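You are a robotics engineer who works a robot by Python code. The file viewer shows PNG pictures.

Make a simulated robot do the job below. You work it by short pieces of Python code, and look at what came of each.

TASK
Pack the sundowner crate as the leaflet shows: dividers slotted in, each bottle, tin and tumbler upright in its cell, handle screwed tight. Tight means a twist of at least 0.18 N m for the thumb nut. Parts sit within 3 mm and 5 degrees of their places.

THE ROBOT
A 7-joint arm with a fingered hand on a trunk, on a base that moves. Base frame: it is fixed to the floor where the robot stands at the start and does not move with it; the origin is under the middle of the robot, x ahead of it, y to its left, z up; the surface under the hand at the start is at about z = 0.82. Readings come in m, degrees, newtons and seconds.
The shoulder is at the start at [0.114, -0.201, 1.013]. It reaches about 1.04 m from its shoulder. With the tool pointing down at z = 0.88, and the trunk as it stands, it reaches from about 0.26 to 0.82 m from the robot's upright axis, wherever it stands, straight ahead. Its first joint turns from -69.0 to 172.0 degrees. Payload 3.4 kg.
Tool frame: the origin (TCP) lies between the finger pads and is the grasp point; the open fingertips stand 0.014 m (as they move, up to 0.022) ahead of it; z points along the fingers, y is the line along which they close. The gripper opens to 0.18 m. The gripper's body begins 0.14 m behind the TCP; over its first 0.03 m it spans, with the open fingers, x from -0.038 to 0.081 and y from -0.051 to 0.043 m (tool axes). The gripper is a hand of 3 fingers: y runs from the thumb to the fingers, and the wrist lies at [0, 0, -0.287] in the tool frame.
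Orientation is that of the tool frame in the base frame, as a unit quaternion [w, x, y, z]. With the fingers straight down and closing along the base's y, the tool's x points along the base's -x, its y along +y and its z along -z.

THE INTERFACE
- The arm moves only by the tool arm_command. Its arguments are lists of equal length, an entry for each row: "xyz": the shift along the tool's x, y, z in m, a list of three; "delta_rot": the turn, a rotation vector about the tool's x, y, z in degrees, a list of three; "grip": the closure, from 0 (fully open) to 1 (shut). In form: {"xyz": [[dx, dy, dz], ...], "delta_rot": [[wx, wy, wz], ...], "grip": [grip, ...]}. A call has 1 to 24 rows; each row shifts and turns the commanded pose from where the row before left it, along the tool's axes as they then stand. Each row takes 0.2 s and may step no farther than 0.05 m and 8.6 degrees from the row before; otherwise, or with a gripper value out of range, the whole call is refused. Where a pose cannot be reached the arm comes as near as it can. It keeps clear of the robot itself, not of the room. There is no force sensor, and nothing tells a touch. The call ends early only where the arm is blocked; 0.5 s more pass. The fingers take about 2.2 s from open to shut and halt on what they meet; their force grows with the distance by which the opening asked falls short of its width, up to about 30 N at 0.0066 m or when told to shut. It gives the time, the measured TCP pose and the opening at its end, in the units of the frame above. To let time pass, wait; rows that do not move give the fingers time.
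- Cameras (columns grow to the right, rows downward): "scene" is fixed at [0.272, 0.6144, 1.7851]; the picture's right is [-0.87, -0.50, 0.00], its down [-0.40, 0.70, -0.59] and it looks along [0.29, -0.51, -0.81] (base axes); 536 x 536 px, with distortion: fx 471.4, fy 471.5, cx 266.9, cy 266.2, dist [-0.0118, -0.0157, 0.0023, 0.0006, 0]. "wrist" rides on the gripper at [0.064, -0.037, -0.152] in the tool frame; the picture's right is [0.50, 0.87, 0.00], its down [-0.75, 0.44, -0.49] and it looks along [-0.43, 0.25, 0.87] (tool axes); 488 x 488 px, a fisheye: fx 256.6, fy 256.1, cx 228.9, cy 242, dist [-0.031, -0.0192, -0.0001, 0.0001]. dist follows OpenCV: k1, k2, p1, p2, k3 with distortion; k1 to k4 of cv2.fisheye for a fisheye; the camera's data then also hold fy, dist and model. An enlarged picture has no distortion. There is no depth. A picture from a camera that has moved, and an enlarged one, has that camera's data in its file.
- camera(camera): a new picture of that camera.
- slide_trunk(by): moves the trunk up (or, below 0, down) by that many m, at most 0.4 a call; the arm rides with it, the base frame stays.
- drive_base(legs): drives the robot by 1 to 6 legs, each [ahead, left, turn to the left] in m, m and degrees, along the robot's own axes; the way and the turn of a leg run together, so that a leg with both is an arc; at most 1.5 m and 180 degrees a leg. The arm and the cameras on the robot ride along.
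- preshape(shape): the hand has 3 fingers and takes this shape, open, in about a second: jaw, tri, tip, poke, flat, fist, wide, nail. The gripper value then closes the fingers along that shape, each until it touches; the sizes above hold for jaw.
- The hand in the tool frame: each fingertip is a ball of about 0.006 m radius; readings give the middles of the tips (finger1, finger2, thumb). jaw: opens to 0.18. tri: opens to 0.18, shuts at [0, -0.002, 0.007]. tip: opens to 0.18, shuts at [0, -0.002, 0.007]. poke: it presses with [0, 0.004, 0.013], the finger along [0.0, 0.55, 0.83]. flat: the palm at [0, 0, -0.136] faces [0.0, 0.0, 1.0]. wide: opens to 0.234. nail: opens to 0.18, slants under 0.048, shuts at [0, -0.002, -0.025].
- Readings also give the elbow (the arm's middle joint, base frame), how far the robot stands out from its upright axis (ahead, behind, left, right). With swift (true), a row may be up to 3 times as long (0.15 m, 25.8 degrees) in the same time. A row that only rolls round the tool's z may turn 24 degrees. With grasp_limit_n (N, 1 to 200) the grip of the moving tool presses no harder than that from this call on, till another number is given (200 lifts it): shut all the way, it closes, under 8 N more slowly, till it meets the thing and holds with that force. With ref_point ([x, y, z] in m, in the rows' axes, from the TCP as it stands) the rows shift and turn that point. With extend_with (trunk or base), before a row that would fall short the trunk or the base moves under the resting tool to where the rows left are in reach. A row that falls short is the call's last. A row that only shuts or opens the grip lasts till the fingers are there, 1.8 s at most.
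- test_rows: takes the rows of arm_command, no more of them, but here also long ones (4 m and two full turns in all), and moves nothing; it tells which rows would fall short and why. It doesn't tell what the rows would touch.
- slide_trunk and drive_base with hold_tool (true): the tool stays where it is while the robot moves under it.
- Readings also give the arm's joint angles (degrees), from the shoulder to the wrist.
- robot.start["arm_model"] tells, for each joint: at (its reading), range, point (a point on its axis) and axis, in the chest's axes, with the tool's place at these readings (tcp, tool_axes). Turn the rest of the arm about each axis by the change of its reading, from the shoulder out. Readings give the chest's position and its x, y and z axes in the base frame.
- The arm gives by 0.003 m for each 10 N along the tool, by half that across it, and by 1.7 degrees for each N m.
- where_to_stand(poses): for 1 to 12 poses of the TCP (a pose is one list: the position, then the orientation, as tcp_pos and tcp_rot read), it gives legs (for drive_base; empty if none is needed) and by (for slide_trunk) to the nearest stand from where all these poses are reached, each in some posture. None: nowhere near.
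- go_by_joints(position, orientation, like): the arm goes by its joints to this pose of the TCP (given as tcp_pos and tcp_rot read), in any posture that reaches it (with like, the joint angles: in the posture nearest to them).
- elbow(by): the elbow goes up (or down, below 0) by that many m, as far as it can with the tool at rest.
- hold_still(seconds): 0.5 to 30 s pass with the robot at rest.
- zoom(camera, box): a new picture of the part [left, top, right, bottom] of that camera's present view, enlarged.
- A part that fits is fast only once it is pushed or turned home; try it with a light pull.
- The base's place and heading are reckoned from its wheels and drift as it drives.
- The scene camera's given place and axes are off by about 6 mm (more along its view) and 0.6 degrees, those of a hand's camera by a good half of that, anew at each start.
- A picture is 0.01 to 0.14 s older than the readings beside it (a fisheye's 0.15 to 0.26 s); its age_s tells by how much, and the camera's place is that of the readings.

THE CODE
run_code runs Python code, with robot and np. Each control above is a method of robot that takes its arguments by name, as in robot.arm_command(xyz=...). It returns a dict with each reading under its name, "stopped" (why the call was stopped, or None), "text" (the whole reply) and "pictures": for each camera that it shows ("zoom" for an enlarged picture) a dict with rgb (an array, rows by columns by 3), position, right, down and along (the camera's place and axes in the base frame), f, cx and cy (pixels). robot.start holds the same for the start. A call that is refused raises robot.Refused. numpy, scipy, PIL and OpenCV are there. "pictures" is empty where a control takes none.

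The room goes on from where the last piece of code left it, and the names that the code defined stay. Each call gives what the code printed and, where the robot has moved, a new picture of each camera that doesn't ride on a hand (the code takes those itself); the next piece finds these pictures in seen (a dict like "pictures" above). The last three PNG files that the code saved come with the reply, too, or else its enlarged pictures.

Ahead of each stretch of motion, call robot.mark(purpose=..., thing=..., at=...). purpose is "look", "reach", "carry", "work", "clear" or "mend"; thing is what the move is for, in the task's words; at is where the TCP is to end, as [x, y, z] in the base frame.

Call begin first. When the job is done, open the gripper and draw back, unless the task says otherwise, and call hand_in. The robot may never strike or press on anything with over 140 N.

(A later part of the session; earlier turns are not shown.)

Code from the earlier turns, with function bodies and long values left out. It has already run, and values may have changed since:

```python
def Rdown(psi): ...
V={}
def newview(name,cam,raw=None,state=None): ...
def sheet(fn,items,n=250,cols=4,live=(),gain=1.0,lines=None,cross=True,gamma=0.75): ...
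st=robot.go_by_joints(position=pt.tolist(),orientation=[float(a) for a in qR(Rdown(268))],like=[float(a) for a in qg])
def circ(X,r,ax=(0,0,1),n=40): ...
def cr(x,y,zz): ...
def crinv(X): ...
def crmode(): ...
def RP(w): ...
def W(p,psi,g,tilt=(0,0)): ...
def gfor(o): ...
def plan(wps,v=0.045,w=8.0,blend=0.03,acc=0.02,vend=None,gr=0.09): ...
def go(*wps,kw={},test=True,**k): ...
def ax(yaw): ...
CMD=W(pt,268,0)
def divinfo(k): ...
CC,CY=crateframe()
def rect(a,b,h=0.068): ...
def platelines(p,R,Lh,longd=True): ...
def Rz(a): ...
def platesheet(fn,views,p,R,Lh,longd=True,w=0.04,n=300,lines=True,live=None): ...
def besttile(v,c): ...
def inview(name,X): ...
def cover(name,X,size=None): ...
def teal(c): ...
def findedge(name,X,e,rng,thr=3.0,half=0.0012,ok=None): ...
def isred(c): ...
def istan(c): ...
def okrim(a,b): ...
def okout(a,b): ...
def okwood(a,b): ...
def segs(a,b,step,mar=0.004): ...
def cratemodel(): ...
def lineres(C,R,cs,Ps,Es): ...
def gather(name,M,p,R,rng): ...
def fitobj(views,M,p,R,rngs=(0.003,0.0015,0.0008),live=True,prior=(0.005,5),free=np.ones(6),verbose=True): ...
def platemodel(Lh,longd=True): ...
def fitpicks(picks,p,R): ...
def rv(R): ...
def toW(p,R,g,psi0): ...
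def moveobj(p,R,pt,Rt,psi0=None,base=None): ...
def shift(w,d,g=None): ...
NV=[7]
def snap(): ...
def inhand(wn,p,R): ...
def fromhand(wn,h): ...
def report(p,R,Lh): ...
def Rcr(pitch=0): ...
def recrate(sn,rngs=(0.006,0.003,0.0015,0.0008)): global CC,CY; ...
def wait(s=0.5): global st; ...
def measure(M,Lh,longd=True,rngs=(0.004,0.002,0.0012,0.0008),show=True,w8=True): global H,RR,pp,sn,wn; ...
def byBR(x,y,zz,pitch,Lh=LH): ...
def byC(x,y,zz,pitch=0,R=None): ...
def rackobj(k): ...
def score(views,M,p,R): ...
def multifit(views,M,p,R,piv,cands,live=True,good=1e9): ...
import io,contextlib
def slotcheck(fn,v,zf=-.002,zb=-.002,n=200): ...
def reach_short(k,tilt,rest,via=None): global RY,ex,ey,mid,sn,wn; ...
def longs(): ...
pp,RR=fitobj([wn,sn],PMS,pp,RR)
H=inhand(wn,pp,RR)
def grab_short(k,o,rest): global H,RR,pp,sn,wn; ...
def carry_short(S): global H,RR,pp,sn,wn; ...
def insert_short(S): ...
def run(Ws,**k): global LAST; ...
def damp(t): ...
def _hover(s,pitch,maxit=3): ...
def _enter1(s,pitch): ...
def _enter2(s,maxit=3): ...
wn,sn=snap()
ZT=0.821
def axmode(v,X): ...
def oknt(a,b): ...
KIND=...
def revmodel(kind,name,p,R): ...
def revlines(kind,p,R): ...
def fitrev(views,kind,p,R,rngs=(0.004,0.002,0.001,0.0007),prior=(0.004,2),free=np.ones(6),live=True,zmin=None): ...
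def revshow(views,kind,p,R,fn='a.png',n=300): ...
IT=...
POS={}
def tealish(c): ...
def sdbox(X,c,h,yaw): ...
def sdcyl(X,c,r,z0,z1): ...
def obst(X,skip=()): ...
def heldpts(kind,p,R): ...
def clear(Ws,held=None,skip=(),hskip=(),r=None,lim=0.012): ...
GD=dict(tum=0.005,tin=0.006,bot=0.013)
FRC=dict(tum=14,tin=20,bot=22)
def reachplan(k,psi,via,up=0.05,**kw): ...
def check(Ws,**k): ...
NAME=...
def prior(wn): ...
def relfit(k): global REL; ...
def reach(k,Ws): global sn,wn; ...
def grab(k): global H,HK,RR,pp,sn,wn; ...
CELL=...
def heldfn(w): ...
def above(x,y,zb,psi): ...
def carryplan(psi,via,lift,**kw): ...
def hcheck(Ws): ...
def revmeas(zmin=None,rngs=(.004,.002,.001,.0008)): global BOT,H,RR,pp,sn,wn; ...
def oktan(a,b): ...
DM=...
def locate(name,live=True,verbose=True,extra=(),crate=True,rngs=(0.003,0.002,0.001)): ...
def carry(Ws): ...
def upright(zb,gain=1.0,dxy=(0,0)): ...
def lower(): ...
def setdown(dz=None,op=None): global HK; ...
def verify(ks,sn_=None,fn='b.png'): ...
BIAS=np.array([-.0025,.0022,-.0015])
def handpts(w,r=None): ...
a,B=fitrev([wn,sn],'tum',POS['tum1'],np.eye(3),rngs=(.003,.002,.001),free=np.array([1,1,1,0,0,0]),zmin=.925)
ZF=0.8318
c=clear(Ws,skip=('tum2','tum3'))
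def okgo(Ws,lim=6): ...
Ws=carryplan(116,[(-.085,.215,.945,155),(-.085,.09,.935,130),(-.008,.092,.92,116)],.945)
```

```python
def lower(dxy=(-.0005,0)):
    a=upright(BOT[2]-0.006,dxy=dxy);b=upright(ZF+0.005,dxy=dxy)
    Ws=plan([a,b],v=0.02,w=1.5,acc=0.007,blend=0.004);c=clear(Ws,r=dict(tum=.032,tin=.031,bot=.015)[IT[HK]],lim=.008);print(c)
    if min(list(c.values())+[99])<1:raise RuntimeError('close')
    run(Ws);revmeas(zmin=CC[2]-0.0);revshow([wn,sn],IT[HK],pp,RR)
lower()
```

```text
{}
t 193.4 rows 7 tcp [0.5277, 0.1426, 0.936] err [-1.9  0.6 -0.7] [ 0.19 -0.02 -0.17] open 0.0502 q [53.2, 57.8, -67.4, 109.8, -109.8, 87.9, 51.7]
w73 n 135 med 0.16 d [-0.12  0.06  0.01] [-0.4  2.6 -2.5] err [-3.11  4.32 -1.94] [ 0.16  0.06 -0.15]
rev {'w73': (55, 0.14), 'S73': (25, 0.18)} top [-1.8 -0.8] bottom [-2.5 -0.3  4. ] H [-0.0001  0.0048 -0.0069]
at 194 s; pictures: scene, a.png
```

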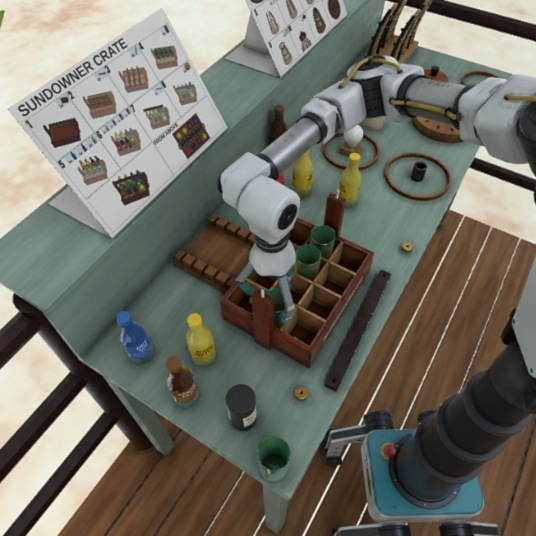

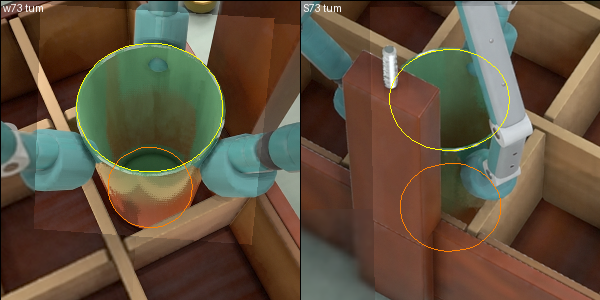

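```python
def setdown(dz=None,op=None,gain=0.8):
    global HK
    k=HK;kind=IT[k];c=cr(*CELL[k],0);e=(c-(0.6*BOT+0.4*pp))*[1,1,0];e[np.abs(e)<0.0008]=0
    dz=(BOT[2]-ZF)+0.0008 if dz is None else dz
    a=shift(CMD,gain*e);b=shift(a,[0,0,-dz]);print('corr',(1000*(a-CMD))[:2].round(1),'dz',round(dz*1000,1))
    run([a,(a+b)/2,b,b],test=False,quiet=True)
    robot.mark(purpose='clear',thing=NAME[k],at=(CMD[:3]+[0,0,.05]).tolist())
    run([shift(CMD,0,gfor(op or dict(tum=.068,tin=.066,bot=.036)[kind]))],test=False)
    POS[k]=cr(*CELL[k],ZF+KIND[kind]['h']);HK=None
def safe(Ws,skip,lim=5):
    check(Ws);c=clear(Ws,skip=skip);return min(list(c.values())+[99])>lim
setdown(op=.072)
Ws=reachplan('tum4',146,[shift(CMD,[0,0,.15]),W([.44,.33,1.07],138,gfor(.076))],up=0.05,blend=[.02,.05,.03])
if safe(Ws,('tum3','tum4')):
    reach('tum4',Ws);recrate(sn);verify(['tum3'])
```

```text
corr [1.8 0. ] dz 4.8
t 196.0 rows 1 tcp [0.5299, 0.1434, 0.932] err [-1.5  1.4  0.1] [ 0.19 -0.02 -0.17] open 0.0729 q [52.9, 57.7, -67.5, 109.1, -110.1, 87.4, 51.2]
rows 16 {'hand-tum4': 8.4, 'hand-tum3': 2.2} every row is in reach
t 199.7 rows 16 tcp [0.3891, 0.4159, 0.9235] err [1.7 2.2 0. ] [ 0.03  0.11 -0.19] open 0.0759 q [66.3, 14.7, -85.1, 91.2, -113.1, 89.2, 48.8]
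rev {'w74': (94, 0.33)} rel [-2.7 -3.   5.9] vs world [-2.7 -2.7  0. ]
crate moved [ 0.04 -0.09 -0.  ] -0.047
rev {'S74': (40, 0.2)} tum3 [ 0.5 -0.9]
at 200 s; pictures: scene, a.png, b.png
```

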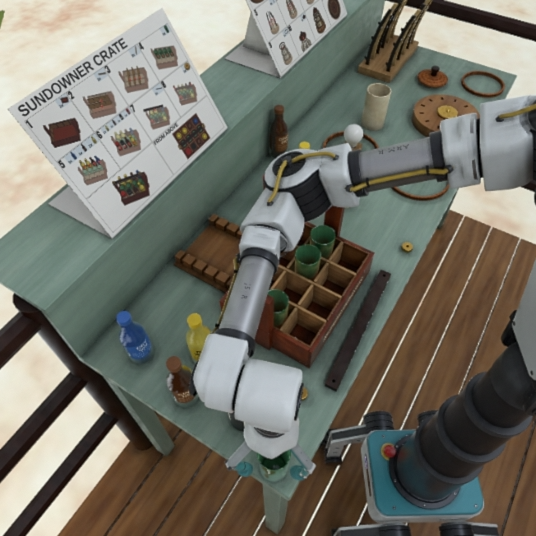

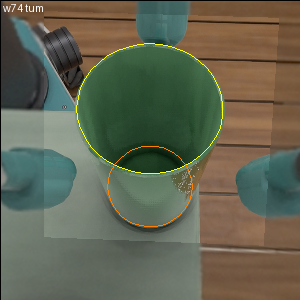

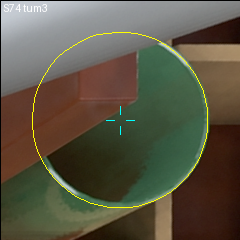

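```python
def grab(k):
    global H,pp,RR,HK,wn,sn
    kind=IT[k];d=REL-[0,0,GD[kind]];d[np.abs(d)<0.0008]=0;w=shift(CMD,d*0.9)
    run([w,w,shift(w,0,1.0)] if np.abs(d).max()>0 else [shift(w,0,1.0)],test=False,grasp_limit_n=FRC[kind]);tp=np.array(st['fingertips']);print('tips r',np.hypot(tp[:,0],tp[:,1]).round(4),'z',tp[:,2])
    wn,sn=snap();a,B=relfit(k);H=inhand(wn,a,B);HK=k;pp,RR=a,B;POS.pop(k)
grab('tum4');print(H[0])
Ws=carryplan(146,[(-.135,.2,.93,146),(-.085,.036,.925,146),(-.005,.036,.92,146)],.93,blend=0.035)
if okgo(Ws):carry(Ws)
```

```text
t 202.2 rows 3 tcp [0.3845, 0.4132, 0.9237] err [-0.5  2.2 -0.6] [ 0.03  0.11 -0.19] open 0.0522 q [66.3, 14.9, -85.1, 91.9, -113.1, 89.3, 49.3]
tips r [0.0336 0.0312 0.0308] z [0.0066 0.0067 0.0068]
rev {'w75': (93, 0.23)} rel [ 1.  -0.8  5. ] vs world [-1.7 -2.6  0. ]
[ 0.0013  0.0001 -0.005 ]
rows 17 {} every row is in reach
t 206.2 rows 17 tcp [0.5204, 0.0722, 1.0131] err [-0.   0.5 -0.5] [-0.11  0.03 -0.08] open 0.0528 q [67.5, 72.2, -76.6, 119.9, -100.1, 86.7, 20.4]
w76 n 148 med 0.18 d [-0.07 -0.07 -0.04] [-2.2  2.5 -1.4] err [-1.15  3.93 -1.84] [-0.21  0.04 -0.15]
rev {'w76': (83, 0.17), 'S76': (73, 0.2)} top [1.3 1.1] bottom [ 2.3  2.2 80.2] H [ 0.0017  0.0007 -0.0061]
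at 207 s; pictures: scene, a.png
```

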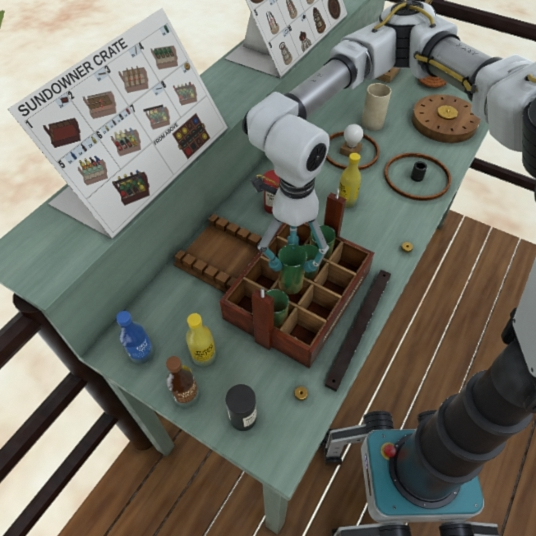

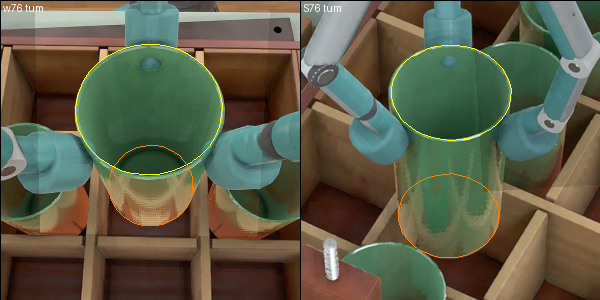

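```python
POS['tum2']=cr(.0014,-.0375,ZF+.106);POS['tum3']=cr(.0005,.107,ZF+.106)
lower(dxy=(0,0))
for o in (.060,.064,.068):print(o,clear(np.array([shift(CMD,[0,0,-.005],gfor(o))]),r=(o+.012)/2))
```

```text
{'hand-tum2': 6.4, 'hand-tum3': 5.7}
t 208.6 rows 7 tcp [0.5181, 0.0723, 0.9379] err [-0.9  1.7 -0.6] [ 0.14  0.14 -0.19] open 0.0531 q [60.6, 69.9, -79.8, 116.1, -106.7, 79.4, 20.1]
w77 n 155 med 0.15 d [-0.1  -0.05 -0.03] [-3.3  2.  -2.1] err [-2.59  4.15 -2.61] [ 0.15 -0.03 -0.17]
rev {'w77': (54, 0.15), 'S77': (47, 0.15)} top [-1.2  0.6] bottom [0.7 1.1 5.1] H [ 0.0016  0.0001 -0.007 ]
0.06 {'hand-tum2': 3.0, 'hand-tum3': 2.4}
0.064 {'hand-tum2': 2.4, 'hand-tum3': 1.7}
0.068 {'hand-tum2': 1.8, 'hand-tum3': 1.1}
at 209 s; pictures: scene, a.png
```

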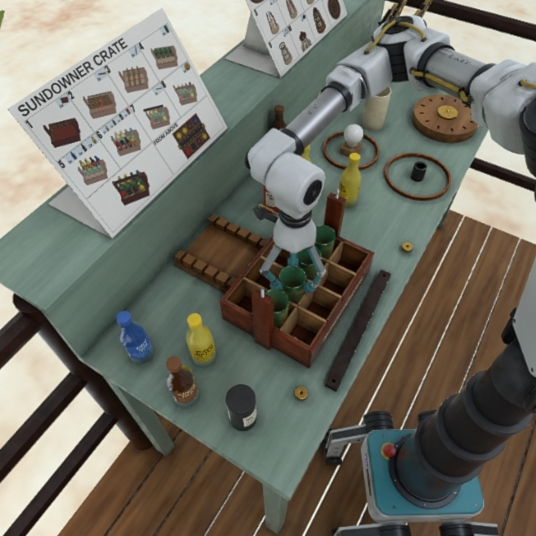

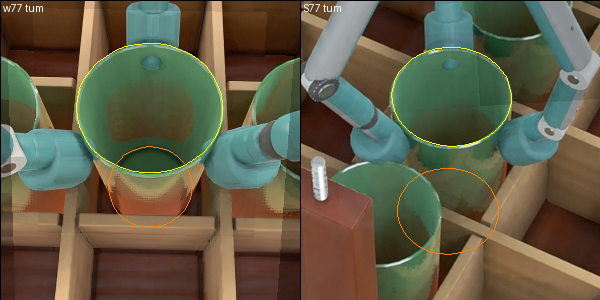

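```python
setdown(op=.064)
Ws=reachplan('yelL',174,[shift(CMD,[0,0,.07]),W(cr(.10,.10,1.04),165,gfor(.05))],up=0.045,blend=[.02,.05,.03])
if safe(Ws,('tum2','tum3','tum4','yelL')):
    reach('yelL',Ws);recrate(sn);verify(['tum1','tum2','tum4','tum3'])
```

```text
corr [ 0.  -0.7] dz 5.9
t 211.4 rows 1 tcp [0.5184, 0.0706, 0.9333] err [-0.6  0.7  0.7] [ 0.14  0.14 -0.19] open 0.0648 q [60.0, 69.9, -80.0, 115.9, -107.1, 78.8, 20.0]
rows 12 {'hand-yelL': 9.0, 'hand-tum2': 2.2, 'hand-tum3': 2.8, 'hand-tum4': 0.2} every row is in reach
t 214.4 rows 12 tcp [0.6349, 0.2812, 0.974] err [0.3 2.4 0.5] [-0.1   0.35 -0.3 ] open 0.0462 q [72.3, 37.5, -79.1, 79.9, -103.9, 87.6, -13.3]
rev {'w78': (65, 0.39)} rel [-2.2 -2.9 14.4] vs world [-1.5 -2.  -0. ]
crate moved [ 0.06  0.05 -0.  ] 0.027
rev {'S78': (52, 0.16)} tum1 [1.5 0.9]
rev {'S78': (51, 0.18)} tum2 [ 1.2 -1.2]
rev {'S78': (52, 0.18)} tum4 [-1.2 -0.9]
rev {'S78': (37, 0.19)} tum3 [ 0.7 -0.9]
at 215 s; pictures: scene, a.png, b.png
```

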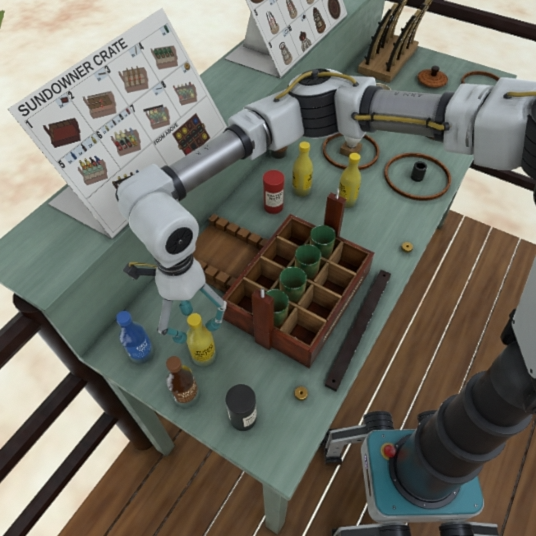

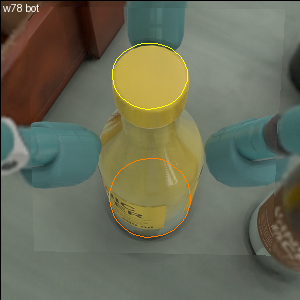

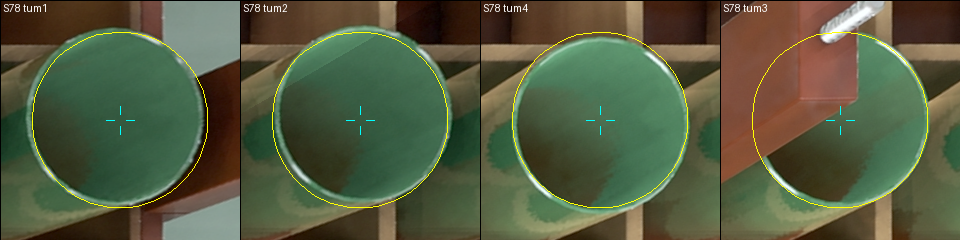

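```python
POS['tum4']=cr(-.0012,.035,ZF+.106)
grab('yelL');print(H[0])
revshow([wn,sn],'bot',pp,RR,'b.png')
Ws=carryplan(174,[(.082,.125,.922,174)],.922,v=0.035,acc=0.008)
ok=okgo(Ws)
```

```text
t 217.5 rows 3 tcp [0.634, 0.2764, 0.9743] err [ 1.4  0.2 -0.5] [-0.21  0.36 -0.3 ] open 0.0201 q [72.2, 38.0, -79.1, 80.7, -103.8, 87.7, -13.0]
tips r [0.0161 0.0166 0.0135] z [0.0071 0.0069 0.007 ]
rev {'w79': (61, 0.28)} rel [-0.6 -0.4 13.5] vs world [-2.1 -2.1 -0. ]
[-0.0006  0.0005 -0.0135]
rows 11 {'obj-crate': 12.0} every row is in reach
at 218 s; pictures: scene, b.png
```

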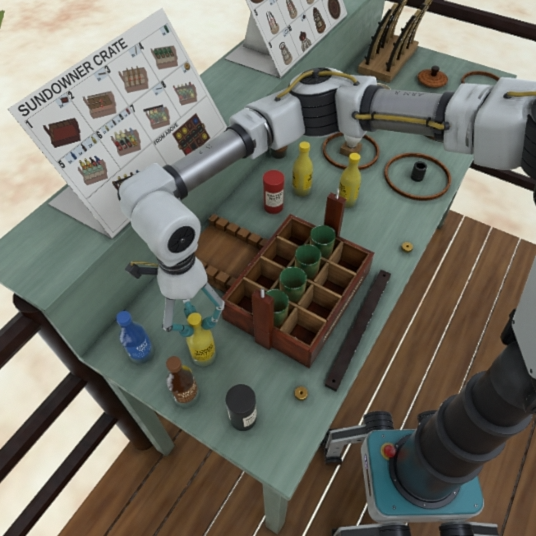

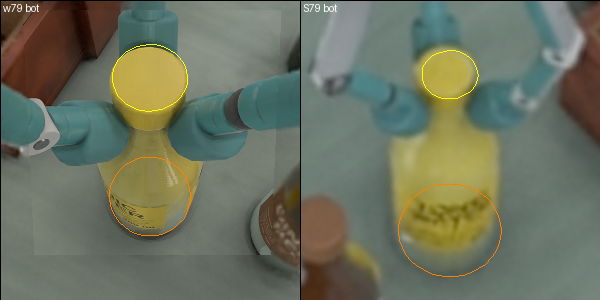

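```python
carry(Ws)
```

```text
t 220.1 rows 11 tcp [0.5984, 0.1414, 1.063] err [-0.8  3.6 -0.1] [-0.1   0.23 -0.3 ] open 0.0198 q [75.0, 59.6, -74.3, 103.4, -96.9, 94.5, -12.2]
w80 n 109 med 0.16 d [ 0.01 -0.11 -0.04] [-0.3  2.4 -0.5] err [-1.06  5.18 -0.95] [-0.13  0.29 -0.39]
rev {'w80': (61, 0.17), 'S80': (48, 0.2)} top [1.1 1.6] bottom [ 1.7  6.3 78.7] H [-0.0007  0.002  -0.0123]
at 221 s; pictures: scene, a.png
```

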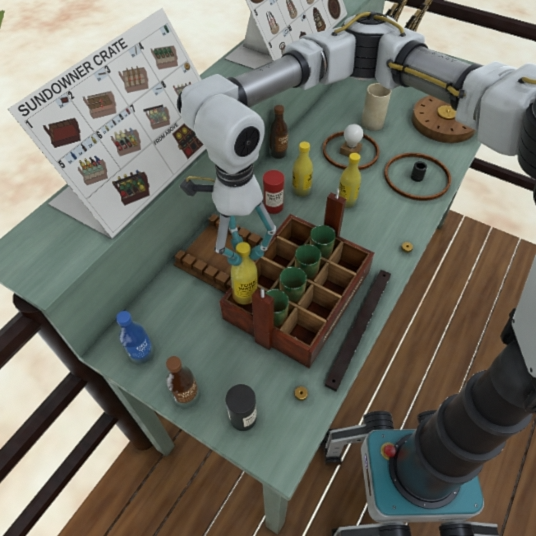

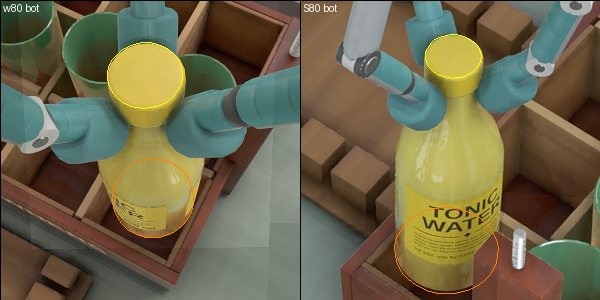

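```python
def lower(dxy=(0,0)):
    a=upright(BOT[2]-0.003,dxy=dxy);b=upright(ZF+0.005,dxy=dxy)
    Ws=np.r_[[(CMD+a)/2,a],plan([a,b],v=0.02,w=1.5,acc=0.007,blend=0.001)[1:]] if np.linalg.norm((BOT-cr(*CELL[HK],0))[:2])>0.004 else plan([a,b],v=0.02,w=1.5,acc=0.007,blend=0.004)
    Ws=np.array([w for i,w in enumerate(Ws) if i<2 or w[2]<=a[2]])
    c=clear(Ws,r=dict(tum=.032,tin=.031,bot=.015)[IT[HK]],lim=.008);print(c)
    if min(list(c.values())+[99])<1:raise RuntimeError('close')
    run(Ws);revmeas(zmin=CC[2]-0.003);revshow([wn,sn],IT[HK],pp,RR)
lower()
```

```text
{}
t 222.7 rows 8 tcp [0.5981, 0.1369, 0.9914] err [0.1 1.  1.9] [-0.09 -0.13  0.16] open 0.0199 q [69.2, 58.4, -77.1, 101.4, -102.2, 89.0, -13.0]
w81 n 98 med 0.17 d [-0.09 -0.11  0.02] [ 0.4  2.  -0.8] err [-1.15  3.22  0.37] [-0.05 -0.09  0.1 ]
rev {'w81': (40, 0.19), 'S81': (24, 0.1)} top [-0.3 -1.5] bottom [ 2.3 -1.9  6.4] H [-0.0011  0.0016 -0.0122]
at 223 s; pictures: scene, a.png
```

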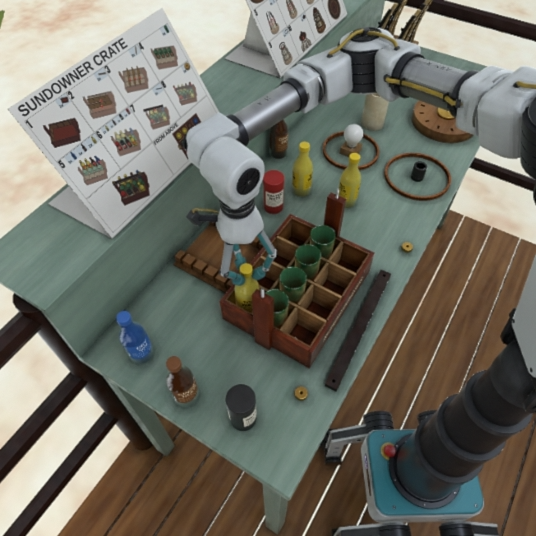

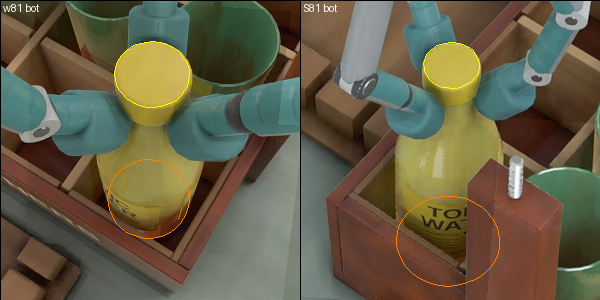

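```python
setdown(gain=0.7)
Ws=reachplan('blue',176,[shift(CMD,[0,0,.075]),W([.68,.26,1.06],176,gfor(.046))],up=0.04,blend=[.02,.04,.03])
if safe(Ws,('yelL','blue')):
    reach('blue',Ws);recrate(sn);verify(['yelL'])
```

```text
corr [-0.8  1.3] dz 7.2
t 225.4 rows 1 tcp [0.5954, 0.1398, 0.9858] err [-1.8  2.6  3.4] [-0.09 -0.13  0.16] open 0.0359 q [69.4, 58.1, -78.5, 101.1, -102.5, 87.7, -12.7]
rows 12 {'hand-blue': 9.0, 'hand-yelL': 3.1} every row is in reach
t 228.3 rows 12 tcp [0.7606, 0.3432, 0.9717] err [-0.2  3.4 -1.8] [-0.11  0.   -0.24] open 0.0462 q [76.7, 18.8, -77.0, 36.9, -104.7, 85.1, -39.5]
rev {'w82': (66, 0.24)} rel [-2.8 -3.5 13.7] vs world [-0.7  0.2 -0. ]
crate moved [-0.04  0.01 -0.  ] 0.007
rev {'S82': (26, 0.08)} yelL [1.2 0.3]
at 229 s; pictures: scene, a.png, b.png
```

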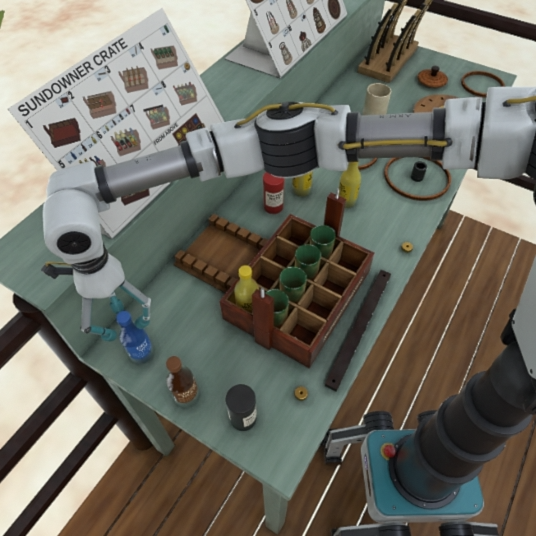

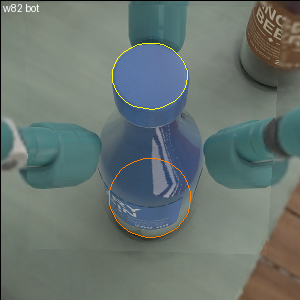

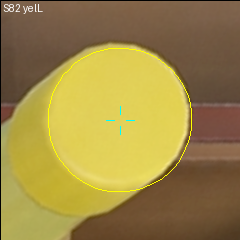

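```python
ZF=0.8325
grab('blue');print(H[0])
Ws=carryplan(146,[(.16,.17,.925,170),(.155,-.085,.925,150),(.08,-.108,.922,146)],.92,v=0.04,acc=0.008,blend=[.03,.05,.04,.01])
if okgo(Ws):carry(Ws)
```

```text
t 231.2 rows 3 tcp [0.7594, 0.3385, 0.9725] err [ 1.1  1.9 -1. ] [-0.23  0.01 -0.24] open 0.0215 q [76.5, 19.9, -77.1, 38.9, -104.7, 85.2, -38.6]
tips r [0.0134 0.0167 0.0162] z [0.0059 0.0071 0.0062]
rev {'w83': (65, 0.23)} rel [-1.4  0.9 13.6] vs world [-2.5 -0.4 -0. ]
[-0.0015 -0.0007 -0.0136]
rows 19 {} every row is in reach
t 235.5 rows 19 tcp [0.581, -0.0781, 1.0626] err [-2.4  1.4 -0.4] [ 0.25  0.04 -0.19] open 0.0214 q [66.8, 93.4, -72.0, 112.8, -91.0, 84.7, -7.1]
w84 n 105 med 0.19 d [-0.21  0.   -0.09] [-1.   1.3 -2. ] err [-4.4   2.18 -2.21] [ 0.22  0.37 -0.2 ]
rev {'w84': (65, 0.23), 'S84': (41, 0.35)} top [-2.  -0.1] bottom [-0.1  2.8 78. ] H [-0.0016 -0.0006 -0.0137]
at 236 s; pictures: scene, a.png
```

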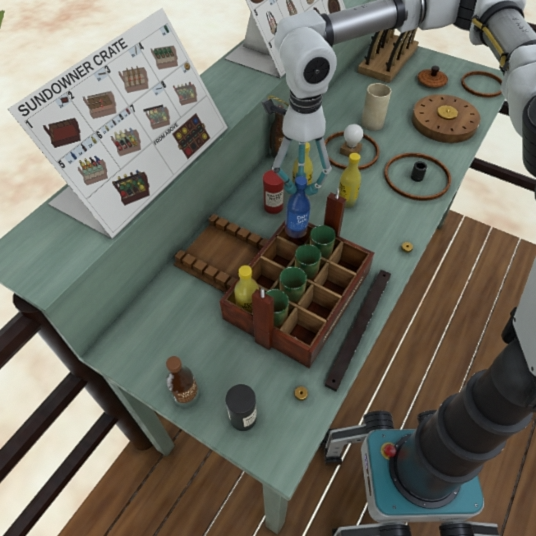

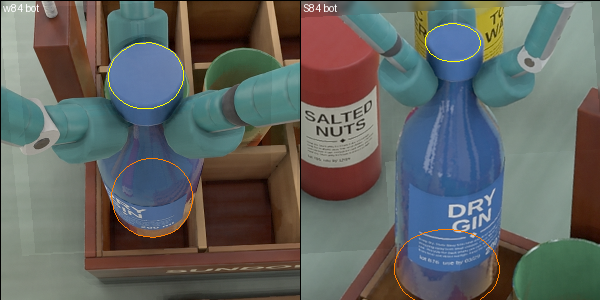

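```python
lower()
```

```text
{}
t 237.7 rows 7 tcp [0.5834, -0.0803, 0.9897] err [-1.8 -0.6 -0.3] [ 0.08  0.26 -0.19] open 0.0214 q [60.7, 90.1, -76.0, 109.6, -95.5, 76.8, -6.6]
w85 n 103 med 0.13 d [-0.25 -0.1   0.06] [-1.8  1.9 -2.4] err [-3.68  2.25 -1.63] [ 0.22  0.35 -0.16]
rev {'w85': (42, 0.43), 'S85': (25, 0.19)} top [ 0.6 -0.3] bottom [0.8 0.8 5.5] H [-0.0015 -0.0002 -0.0136]
at 238 s; pictures: scene, a.png
```

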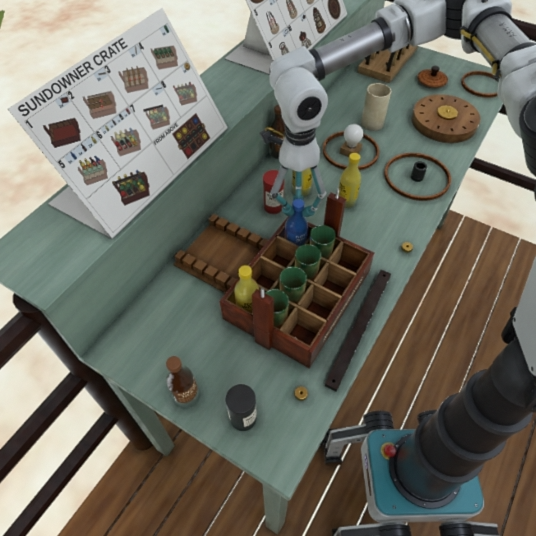

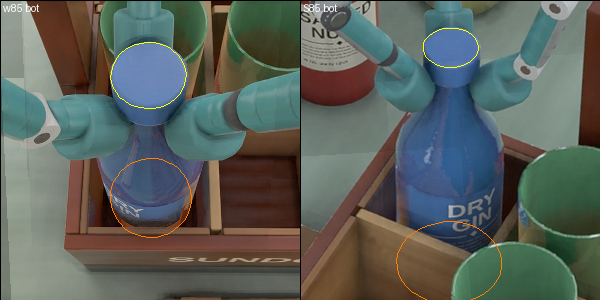

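```python
setdown(dz=BOT[2]-ZF)
Ws=reachplan('yel2',146,[shift(CMD,[0,0,.075]),W([.625,-.2,1.06],146,gfor(.046))],up=0.04,blend=[.02,.04,.03])
if safe(Ws,('yel2','blue')):
    reach('yel2',Ws);recrate(sn);verify(['blue'])
```

```text
corr [0. 0.] dz 5.5
t 240.7 rows 1 tcp [0.5834, -0.0768, 0.9854] err [-1.8  2.9  0.9] [ 0.08  0.26 -0.08] open 0.0361 q [60.3, 89.6, -76.3, 109.3, -95.8, 76.2, -6.4]
rows 11 {'hand-yel2': 9.0, 'hand-blue': 1.4} every row is in reach
t 243.4 rows 11 tcp [0.6625, -0.285, 0.9742] err [-2.5  1.6  0.7] [-0.22  0.07 -0.08] open 0.0452 q [62.1, 98.6, -84.7, 82.3, -83.1, 68.4, -44.3]
rev {'w86': (65, 0.54)} rel [ 3.8 -0.9 13.7] vs world [ 0.7  0.2 -0. ]
crate moved [-0.02  0.03 -0.  ] 0.021
rev {'S86': (26, 0.07)} blue [1.8 3.1]
at 244 s; pictures: scene, a.png, b.png
```

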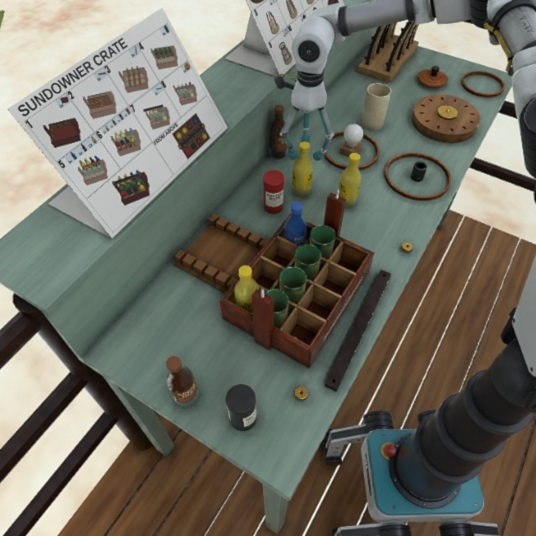

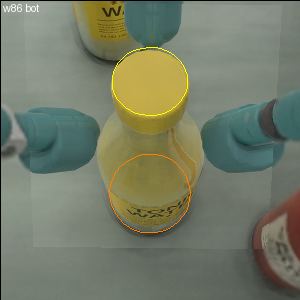

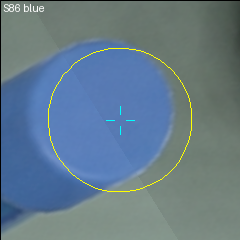

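```python
def both(k,views=None,zmin=None,rngs=(.004,.002,.001)):
    kind=IT[k];p=cr(*CELL[k],ZF+KIND[kind]['h'])
    a,B=fitrev(views or [wn,sn],kind,p,np.eye(3),rngs=rngs,free=np.array([1,1,1,0,0,0]),zmin=zmin or p[2]-0.016);e=1000*(crinv(a)-crinv(p));print(k,e.round(1));return a,e
grab('yel2');print(H[0])
Ws=carryplan(146,[(.165,-.15,.95,146),(.15,.03,.928,146),(.08,.036,.922,146)],.95,v=0.04,acc=0.008,blend=[.03,.05,.04,.01])
if okgo(Ws):
    carry(Ws);a,e=both('blue');b,e=both('yelL')
    sheet('b.png',[(v,'cap',X,0.045,crmode()) for X in (a,b) for v in (wn,sn)],n=220,lines=[circ(a,.0135),circ(b,.0135)])
```

```text
t 246.1 rows 3 tcp [0.6664, -0.2863, 0.9748] err [-2.   1.1  1.3] [-0.22  0.07 -0.08] open 0.022 q [62.2, 98.2, -84.5, 81.3, -83.0, 68.7, -44.9]
tips r [0.0135 0.0191 0.0182] z [0.0084 0.007  0.0071]
rev {'w87': (61, 0.18)} rel [-1.4  0.9 12.2] vs world [ 1.   0.2 -0. ]
[-0.0017  0.0001 -0.0122]
rows 18 {'obj-crate': 12.0} every row is in reach
t 250.2 rows 18 tcp [0.5915, 0.0663, 1.0652] err [-3.2  1.6  0.8] [ 0.36  0.01 -0.08] open 0.0225 q [70.8, 71.3, -70.6, 109.2, -95.7, 92.8, 9.9]
w88 n 109 med 0.13 d [-0.11 -0.02 -0.06] [-1.1  1.2 -2.3] err [-3.    3.64 -0.77] [ 0.25 -0.   -0.1 ]
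rev {'w88': (59, 0.27), 'S88': (38, 0.24)} top [-0.9  1.8] bottom [ 0.9  3.4 80.3] H [-0.0021 -0.0001 -0.0131]
rev {'w88': (27, 0.06), 'S88': (25, 0.03)} blue [ 2.8  1.8 -2.1]
rev {'w88': (28, 0.1), 'S88': (26, 0.11)} yelL [ 1.5  0.  -1.4]
at 251 s; pictures: scene, a.png, b.png
```

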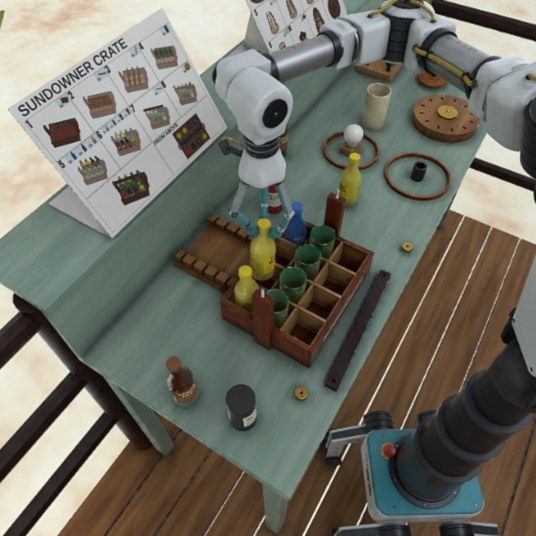

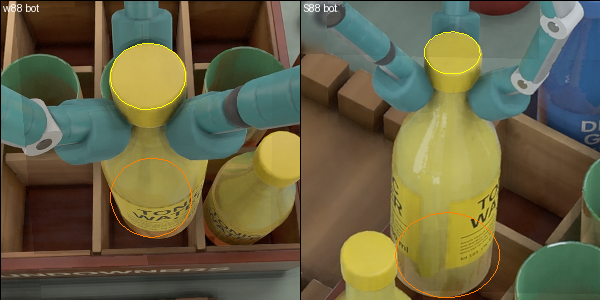

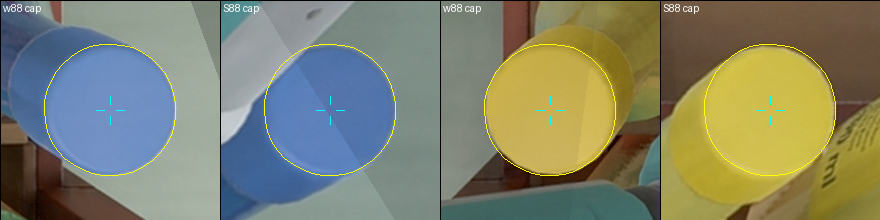

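```python
ZF=0.831;KIND['tum']['h']=0.1068
POS['blue']=a;POS['yelL']=b
lower()
a,B=fitrev([wn,sn],'bot',pp,RR,rngs=(.002,.001,.0008),zmin=0.88);print((1000*(crinv(a-B[:,2]*.164)-[*CELL[HK],ZF])).round(1))
sheet('b.png',[(v,'rim',cr(*CELL[HK],CC[2]),0.09,crmode()) for v in (wn,sn)],n=400,lines=[circ(pp+RR[:,2]*(CC[2]-pp[2]),.028,n=80)],live=[wn,sn])
```

```text
{}
t 252.7 rows 7 tcp [0.594, 0.0624, 0.9881] err [-1.3 -0.3  0.5] [ 0.17  0.14 -0.08] open 0.0225 q [67.9, 70.3, -77.7, 106.4, -99.4, 84.6, 8.9]
w89 n 102 med 0.15 d [-0.15 -0.09 -0.03] [-2.6  1.4 -2. ] err [-2.94  2.26 -1.57] [ 0.03  0.12 -0.08]
rev {'w89': (41, 0.3), 'S89': (25, 0.2)} top [ 0.6 -1.5] bottom [2.4 3.3 4.9] H [-0.0017 -0.0001 -0.0137]
rev {'w89': (48, 0.27), 'S89': (32, 0.23)} [2.3 3.4 4.9]
at 253 s; pictures: scene, a.png, b.png
```

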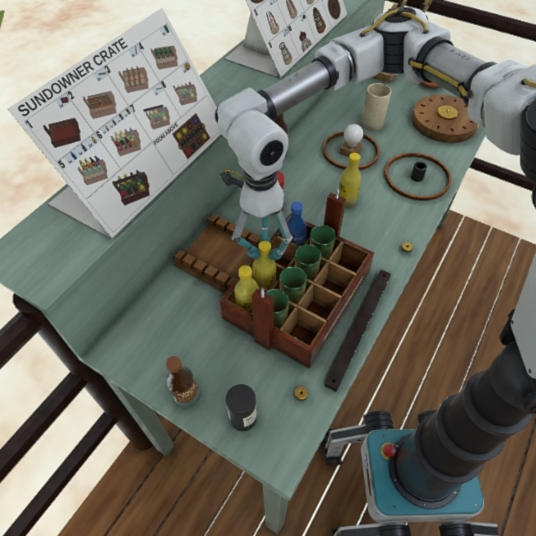

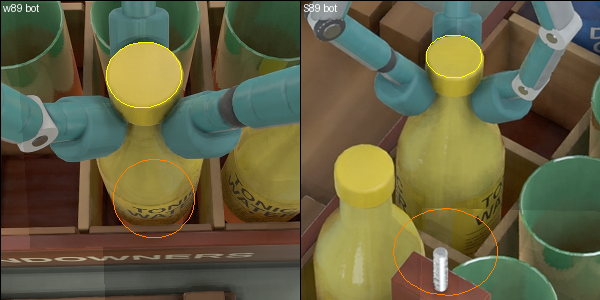

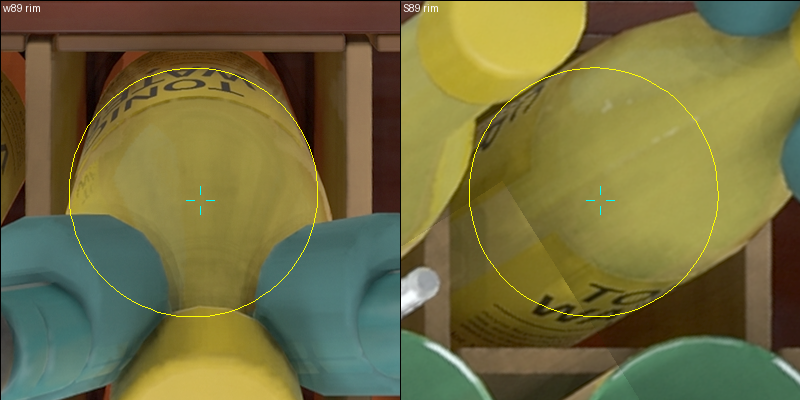

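```python
ims=[V[wn]['raw']['rgb']]
for i in range(2):
    revmeas(zmin=0.885);print(rv(Rdown(0)@H[1]));ims.append(V[wn]['raw']['rgb'])
sheet('b.png',[(v,'rim',cr(*CELL[HK],CC[2]),0.09,crmode()) for v in (f'w{NV[0]-2}',f'w{NV[0]-1}',wn)],n=330,lines=[circ(cr(*CELL[HK],CC[2]),.028,n=80)])
```

```text
w90 n 100 med 0.15 d [-0.15 -0.09 -0.04] [-2.2  1.4 -1.6] err [-2.53  2.19 -1.13] [ 0.04  0.1  -0.09]
rev {'w90': (46, 0.26), 'S90': (31, 0.2)} top [ 0.7 -1.6] bottom [2.6 3.2 4.9] H [-0.0019  0.     -0.0133]
[  -1.17   -3.26 -145.92]
w91 n 103 med 0.16 d [-0.14 -0.1  -0.02] [-2.4  1.3 -1.6] err [-2.64  2.1  -1.16] [ 0.04  0.1  -0.12]
rev {'w91': (44, 0.24), 'S91': (30, 0.2)} top [ 0.7 -1.6] bottom [2.6 3.1 5.1] H [-0.0019 -0.     -0.0136]
[  -1.21   -3.27 -145.91]
at 254 s; pictures: scene, b.png
```

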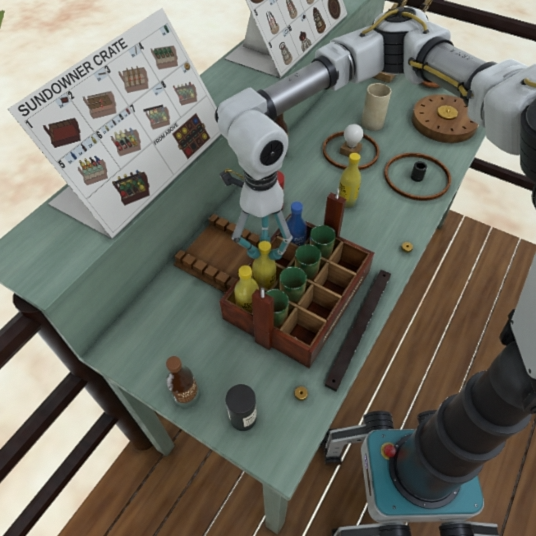

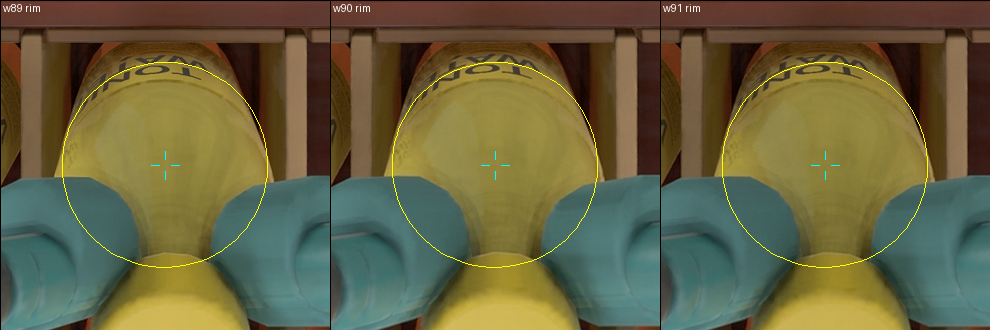

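```python
def standing(k):
    global wn,sn
    wait();wn,sn=snap();prior(wn)
    with contextlib.redirect_stdout(io.StringIO()):recrate(sn,(0.003,0.0015,0.0008));locate(wn,extra=[(DM,CC,Rcr())])
    a,e=both(k);POS[k]=a;r=dict(tum=.0293,tin=.0279,bot=.0135)[IT[k]]
    sheet('b.png',[(v,k,a,3.2*r,crmode()) for v in (wn,sn)],n=220,lines=[circ(a,r),(circ(cr(*CELL[k],a[2]),.003),(255,0,0))]);return a,e
BOT=cr(.072+.0022,.036+.0015,BOT[2]);pp=cr(.072+.0012,.036+.0003,pp[2])
setdown();a,e=standing('yel2')
```

```text
corr [-1.5 -0.7] dz 5.9
t 256.6 rows 1 tcp [0.5932, 0.0625, 0.9815] err [-0.6  0.5 -0.2] [ 0.17  0.14 -0.08] open 0.0367 q [67.3, 70.3, -77.9, 106.3, -99.8, 83.9, 8.9]
rev {'w92': (29, 0.1), 'S92': (18, 0.23)} yel2 [ 0.7  1.6 -0.1]
at 257 s; pictures: scene, b.png
```

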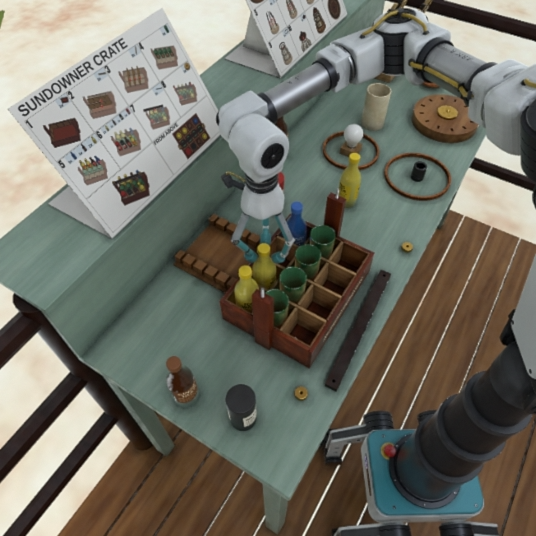

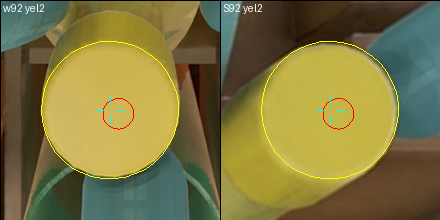

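```python
Ws=reachplan('blue',146,[shift(CMD,[0,0,.06])],up=0.035,blend=[.02,.025])
if safe(Ws,('yel2','blue')):
    robot.mark(purpose='mend',thing='gin bottle',at=Ws[-1][:3].tolist())
    run(Ws);wait();wn,sn=snap();relfit('blue');grab('blue')
    go(shift(CMD,[-.0035,-.003,.005]),v=0.004,acc=0.004)
    revmeas(zmin=0.885);revshow([wn,sn],'bot',pp,RR)
```

```text
rows 9 {'hand-blue': 9.0, 'hand-yel2': -0.4} every row is in reach
t 259.6 rows 9 tcp [0.5833, -0.0735, 0.9834] err [-2.1  3.   0.5] [-0.19  0.18 -0.08] open 0.0464 q [61.9, 90.1, -77.5, 110.2, -95.8, 75.5, -6.0]
rev {'w93': (62, 0.28)} rel [ 0.7 -2.9 13.4] vs world [-0.6 -1.5 -0. ]
t 262.2 rows 3 tcp [0.5829, -0.0762, 0.9838] err [-2.5  2.9  0.9] [-0.3   0.21 -0.08] open 0.0227 q [61.9, 90.4, -77.6, 110.1, -95.7, 75.4, -6.5]
tips r [0.0151 0.0149 0.0155] z [0.006  0.0062 0.0056]
rev {'w94': (54, 0.1)} rel [ 0.2  0.1 12. ] vs world [-0.5 -0.5 -0. ]
t 263.3 rows 3 tcp [0.58, -0.0785, 0.9864] err [-1.9  3.6 -1.5] [-0.19  0.18 -0.08] open 0.023 q [61.9, 91.3, -77.3, 110.9, -95.4, 75.5, -6.6]
w95 n 96 med 0.12 d [-0.1  -0.05 -0.03] [-2.4  2.3 -2.9] err [-3.6   4.24 -2.85] [-0.11  0.28 -0.11]
rev {'w95': (45, 0.41), 'S95': (31, 0.13)} top [-0.6 -2.9] bottom [0.8 1.5 2.9] H [ 0.0012  0.0003 -0.0128]
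at 264 s; pictures: scene, a.png
```

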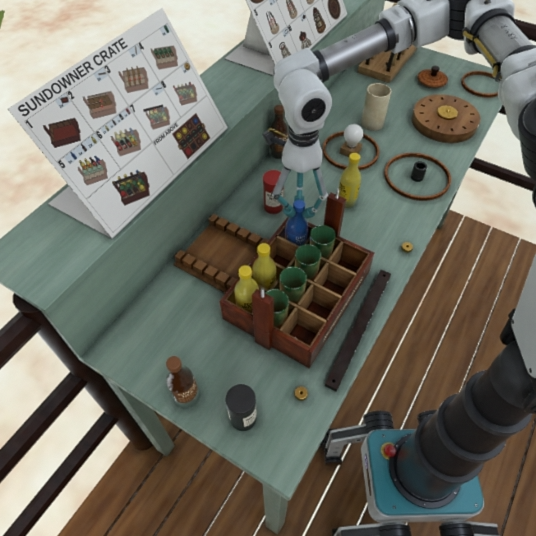

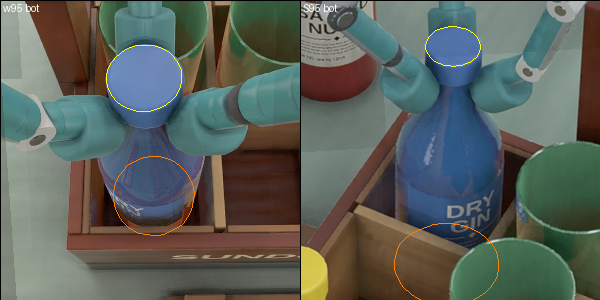

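```python
def setdown(dz=None,op=None,gain=0.8):
    global HK
    k=HK;kind=IT[k];c=cr(*CELL[k],0);e=(c-(0.8*BOT+0.2*pp))*[1,1,0];e[np.abs(e)<0.0008]=0
    dz=(BOT[2]-ZF)+0.0008 if dz is None else dz
    a=shift(CMD,gain*e);b=shift(a,[0,0,-dz]);print('corr',(1000*(a-CMD))[:2].round(1),'dz',round(dz*1000,1))
    run(([a] if np.abs(e).max()>0 else [])+[(a+b)/2,b,b],test=False,quiet=True)
    robot.mark(purpose='clear',thing=NAME[k],at=(CMD[:3]+[0,0,.05]).tolist())
    run([shift(CMD,0,gfor(op or dict(tum=.068,tin=.068,bot=.042)[kind]))],test=False)
    POS[k]=cr(*CELL[k],ZF+KIND[kind]['h']);HK=None
setdown();a,e=standing('blue');POS['yel2']=both('yel2')[0]
for psi in (146,176,206,116):
    Ws=reachplan('brownR',psi,[shift(CMD,[0,0,.07]),W([.70,-.27,1.06],psi,gfor(.046))],up=0.04,blend=[.02,.04,.03]);print(psi,end=' ');check(Ws)
```

```text
corr [0. 0.] dz 3.7
t 266.0 rows 1 tcp [0.5801, -0.0797, 0.9843] err [-1.8  2.4  0.1] [-0.19  0.18 -0.08] open 0.0422 q [61.6, 91.3, -77.5, 110.6, -95.5, 75.0, -6.8]
rev {'w96': (28, 0.23), 'S96': (15, 0.04)} blue [ 1.1  0.1 -0.6]
rev {'w96': (27, 0.06), 'S96': (26, 0.1)} yel2 [ 0.7  1.7 -0.1]
146 rows 15 {'hand-wall': -10.3, 'hand-leaflet': -54.4, 'hand-brownR': 9.0, 'hand-blue': 2.7} every row is in reach
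176 rows 15 {'hand-wall': -27.8, 'hand-leaflet': -44.4, 'hand-brownR': 9.0, 'hand-blue': 2.7} every row is in reach
206 rows 17 {'hand-wall': -33.4, 'hand-leaflet': -30.1, 'hand-brownR': 9.0, 'hand-blue': 2.7} every row is in reach
116 rows 15 {'hand-wall': -26.5, 'hand-leaflet': -44.1, 'hand-brownR': 9.0, 'hand-blue': 2.7} every row is in reach
at 266 s; pictures: scene, b.png
```

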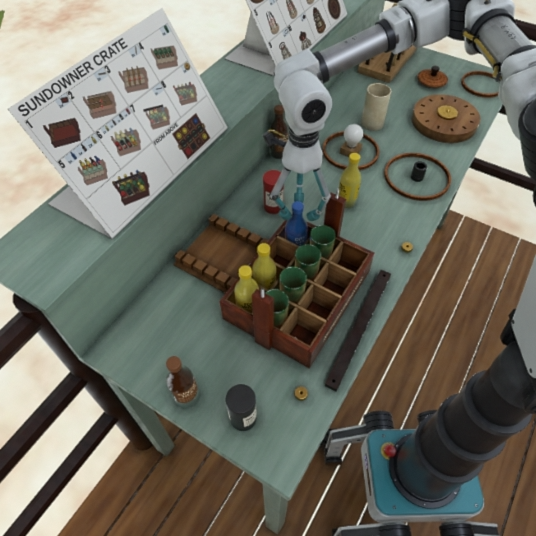

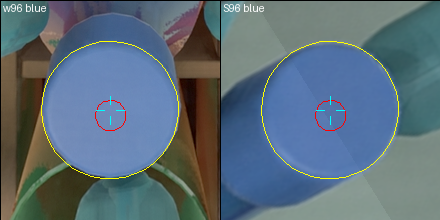

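```python
newview('Sx','scene')
def wl(x0,yaw,zz): 
    e=ax(yaw)[1];c=np.array([x0,.04,zz]);return [c-0.9*e,c+0.45*e]
L=[wl(.85,-3.8,ZT),(wl(.85,-3.8,1.03),(255,0,0))]
sheet('a.png',[('Sx','base',[.82,-.39,ZT],0.3,'top'),('Sx','base',[.86,.33,ZT],0.3,'top'),('Sx','top',[.86,-.39,1.03],0.5,'top'),('w2','base',[.82,-.39,ZT],0.3,'top'),('w2','base',[.86,.33,ZT],0.3,'top'),('w2','top',[.86,-.39,1.03],0.5,'top')],n=380,cols=3,live=['Sx'],lines=L+[circ([*POS['brownR'][:2],ZT],.029)],cross=False)
```

```text
at 266 s; pictures: a.png
```

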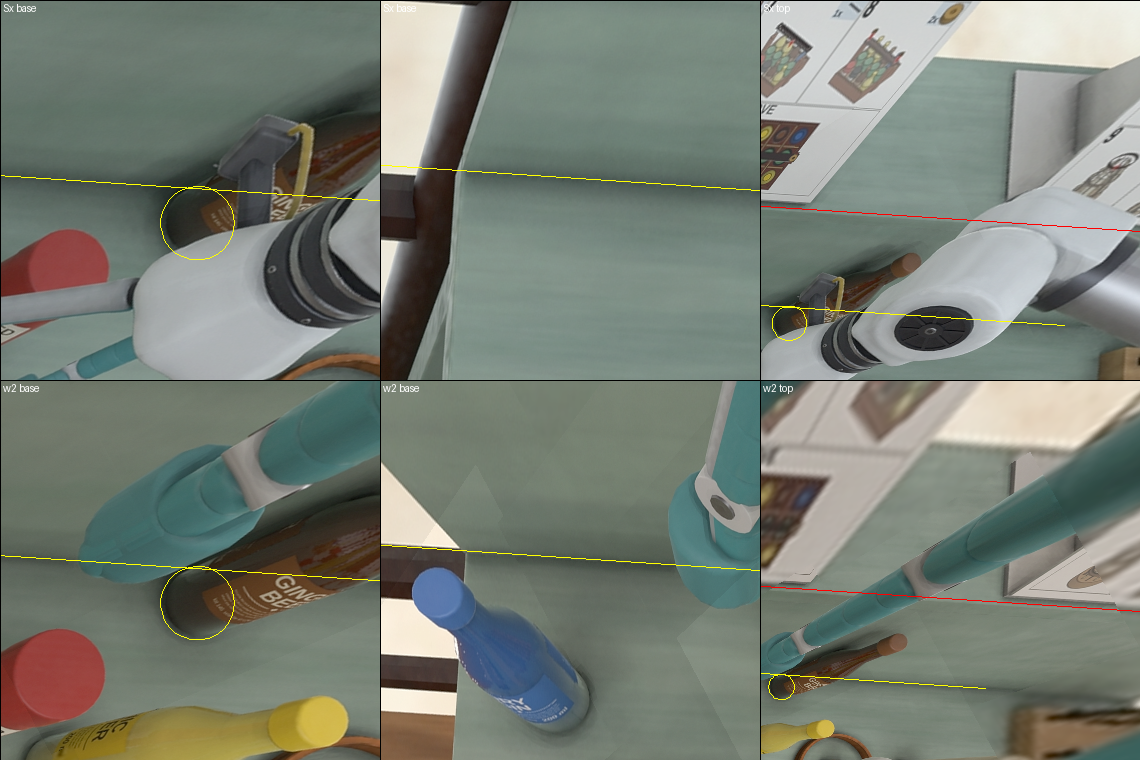

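```python
_obst=obst
def obst(X,skip=()):
    D=_obst(X,skip);q=(X-[.85,.04,1.03])@Rz(-3.8);s=np.radians(20);dp=-((q[:,0]-.003)*np.cos(s)-q[:,2]*np.sin(s))
    def lf(y0,y1):
        v=np.c_[dp,np.maximum(y0-X[:,1],X[:,1]-y1),-q[:,2]];return np.linalg.norm(np.maximum(v,0),axis=1)+np.minimum(v.max(1),0)
    D['leaflet']=np.minimum(lf(-.206,.26),lf(-1.0,-.466));return D
exw,eyw=ax(-3.8)
def brownplan(tau,op):
    tl=-tau*eyw[:2];R=RP(W([0,0,0],146,0,tl));g=POS['brownR']-[0,0,.0205]-R@[0,0,.007]-BIAS-0.001*exw;w=W(g,146,gfor(op),tl)
    return plan([shift(CMD,[0,0,.07]),W([.70,-.28,1.06],146,gfor(op),tl*0.8),shift(w,[-.008,0,.06]),w],blend=[.02,.04,.025],acc=0.01)
for tau in (12,16,20):
    Ws=brownplan(tau,.040);print(tau,end=' ');check(Ws)
```

```text
12 rows 15 {'hand-wall': 3.2, 'hand-brownR': 4.2, 'hand-blue': 2.7} every row is in reach
16 rows 15 {'hand-wall': 5.5, 'hand-brownR': 3.4, 'hand-blue': 2.7} every row is in reach
20 rows 15 {'hand-wall': 8.0, 'hand-brownR': 1.7, 'hand-blue': 2.7} every row is in reach
at 266 s; pictures: scene
```

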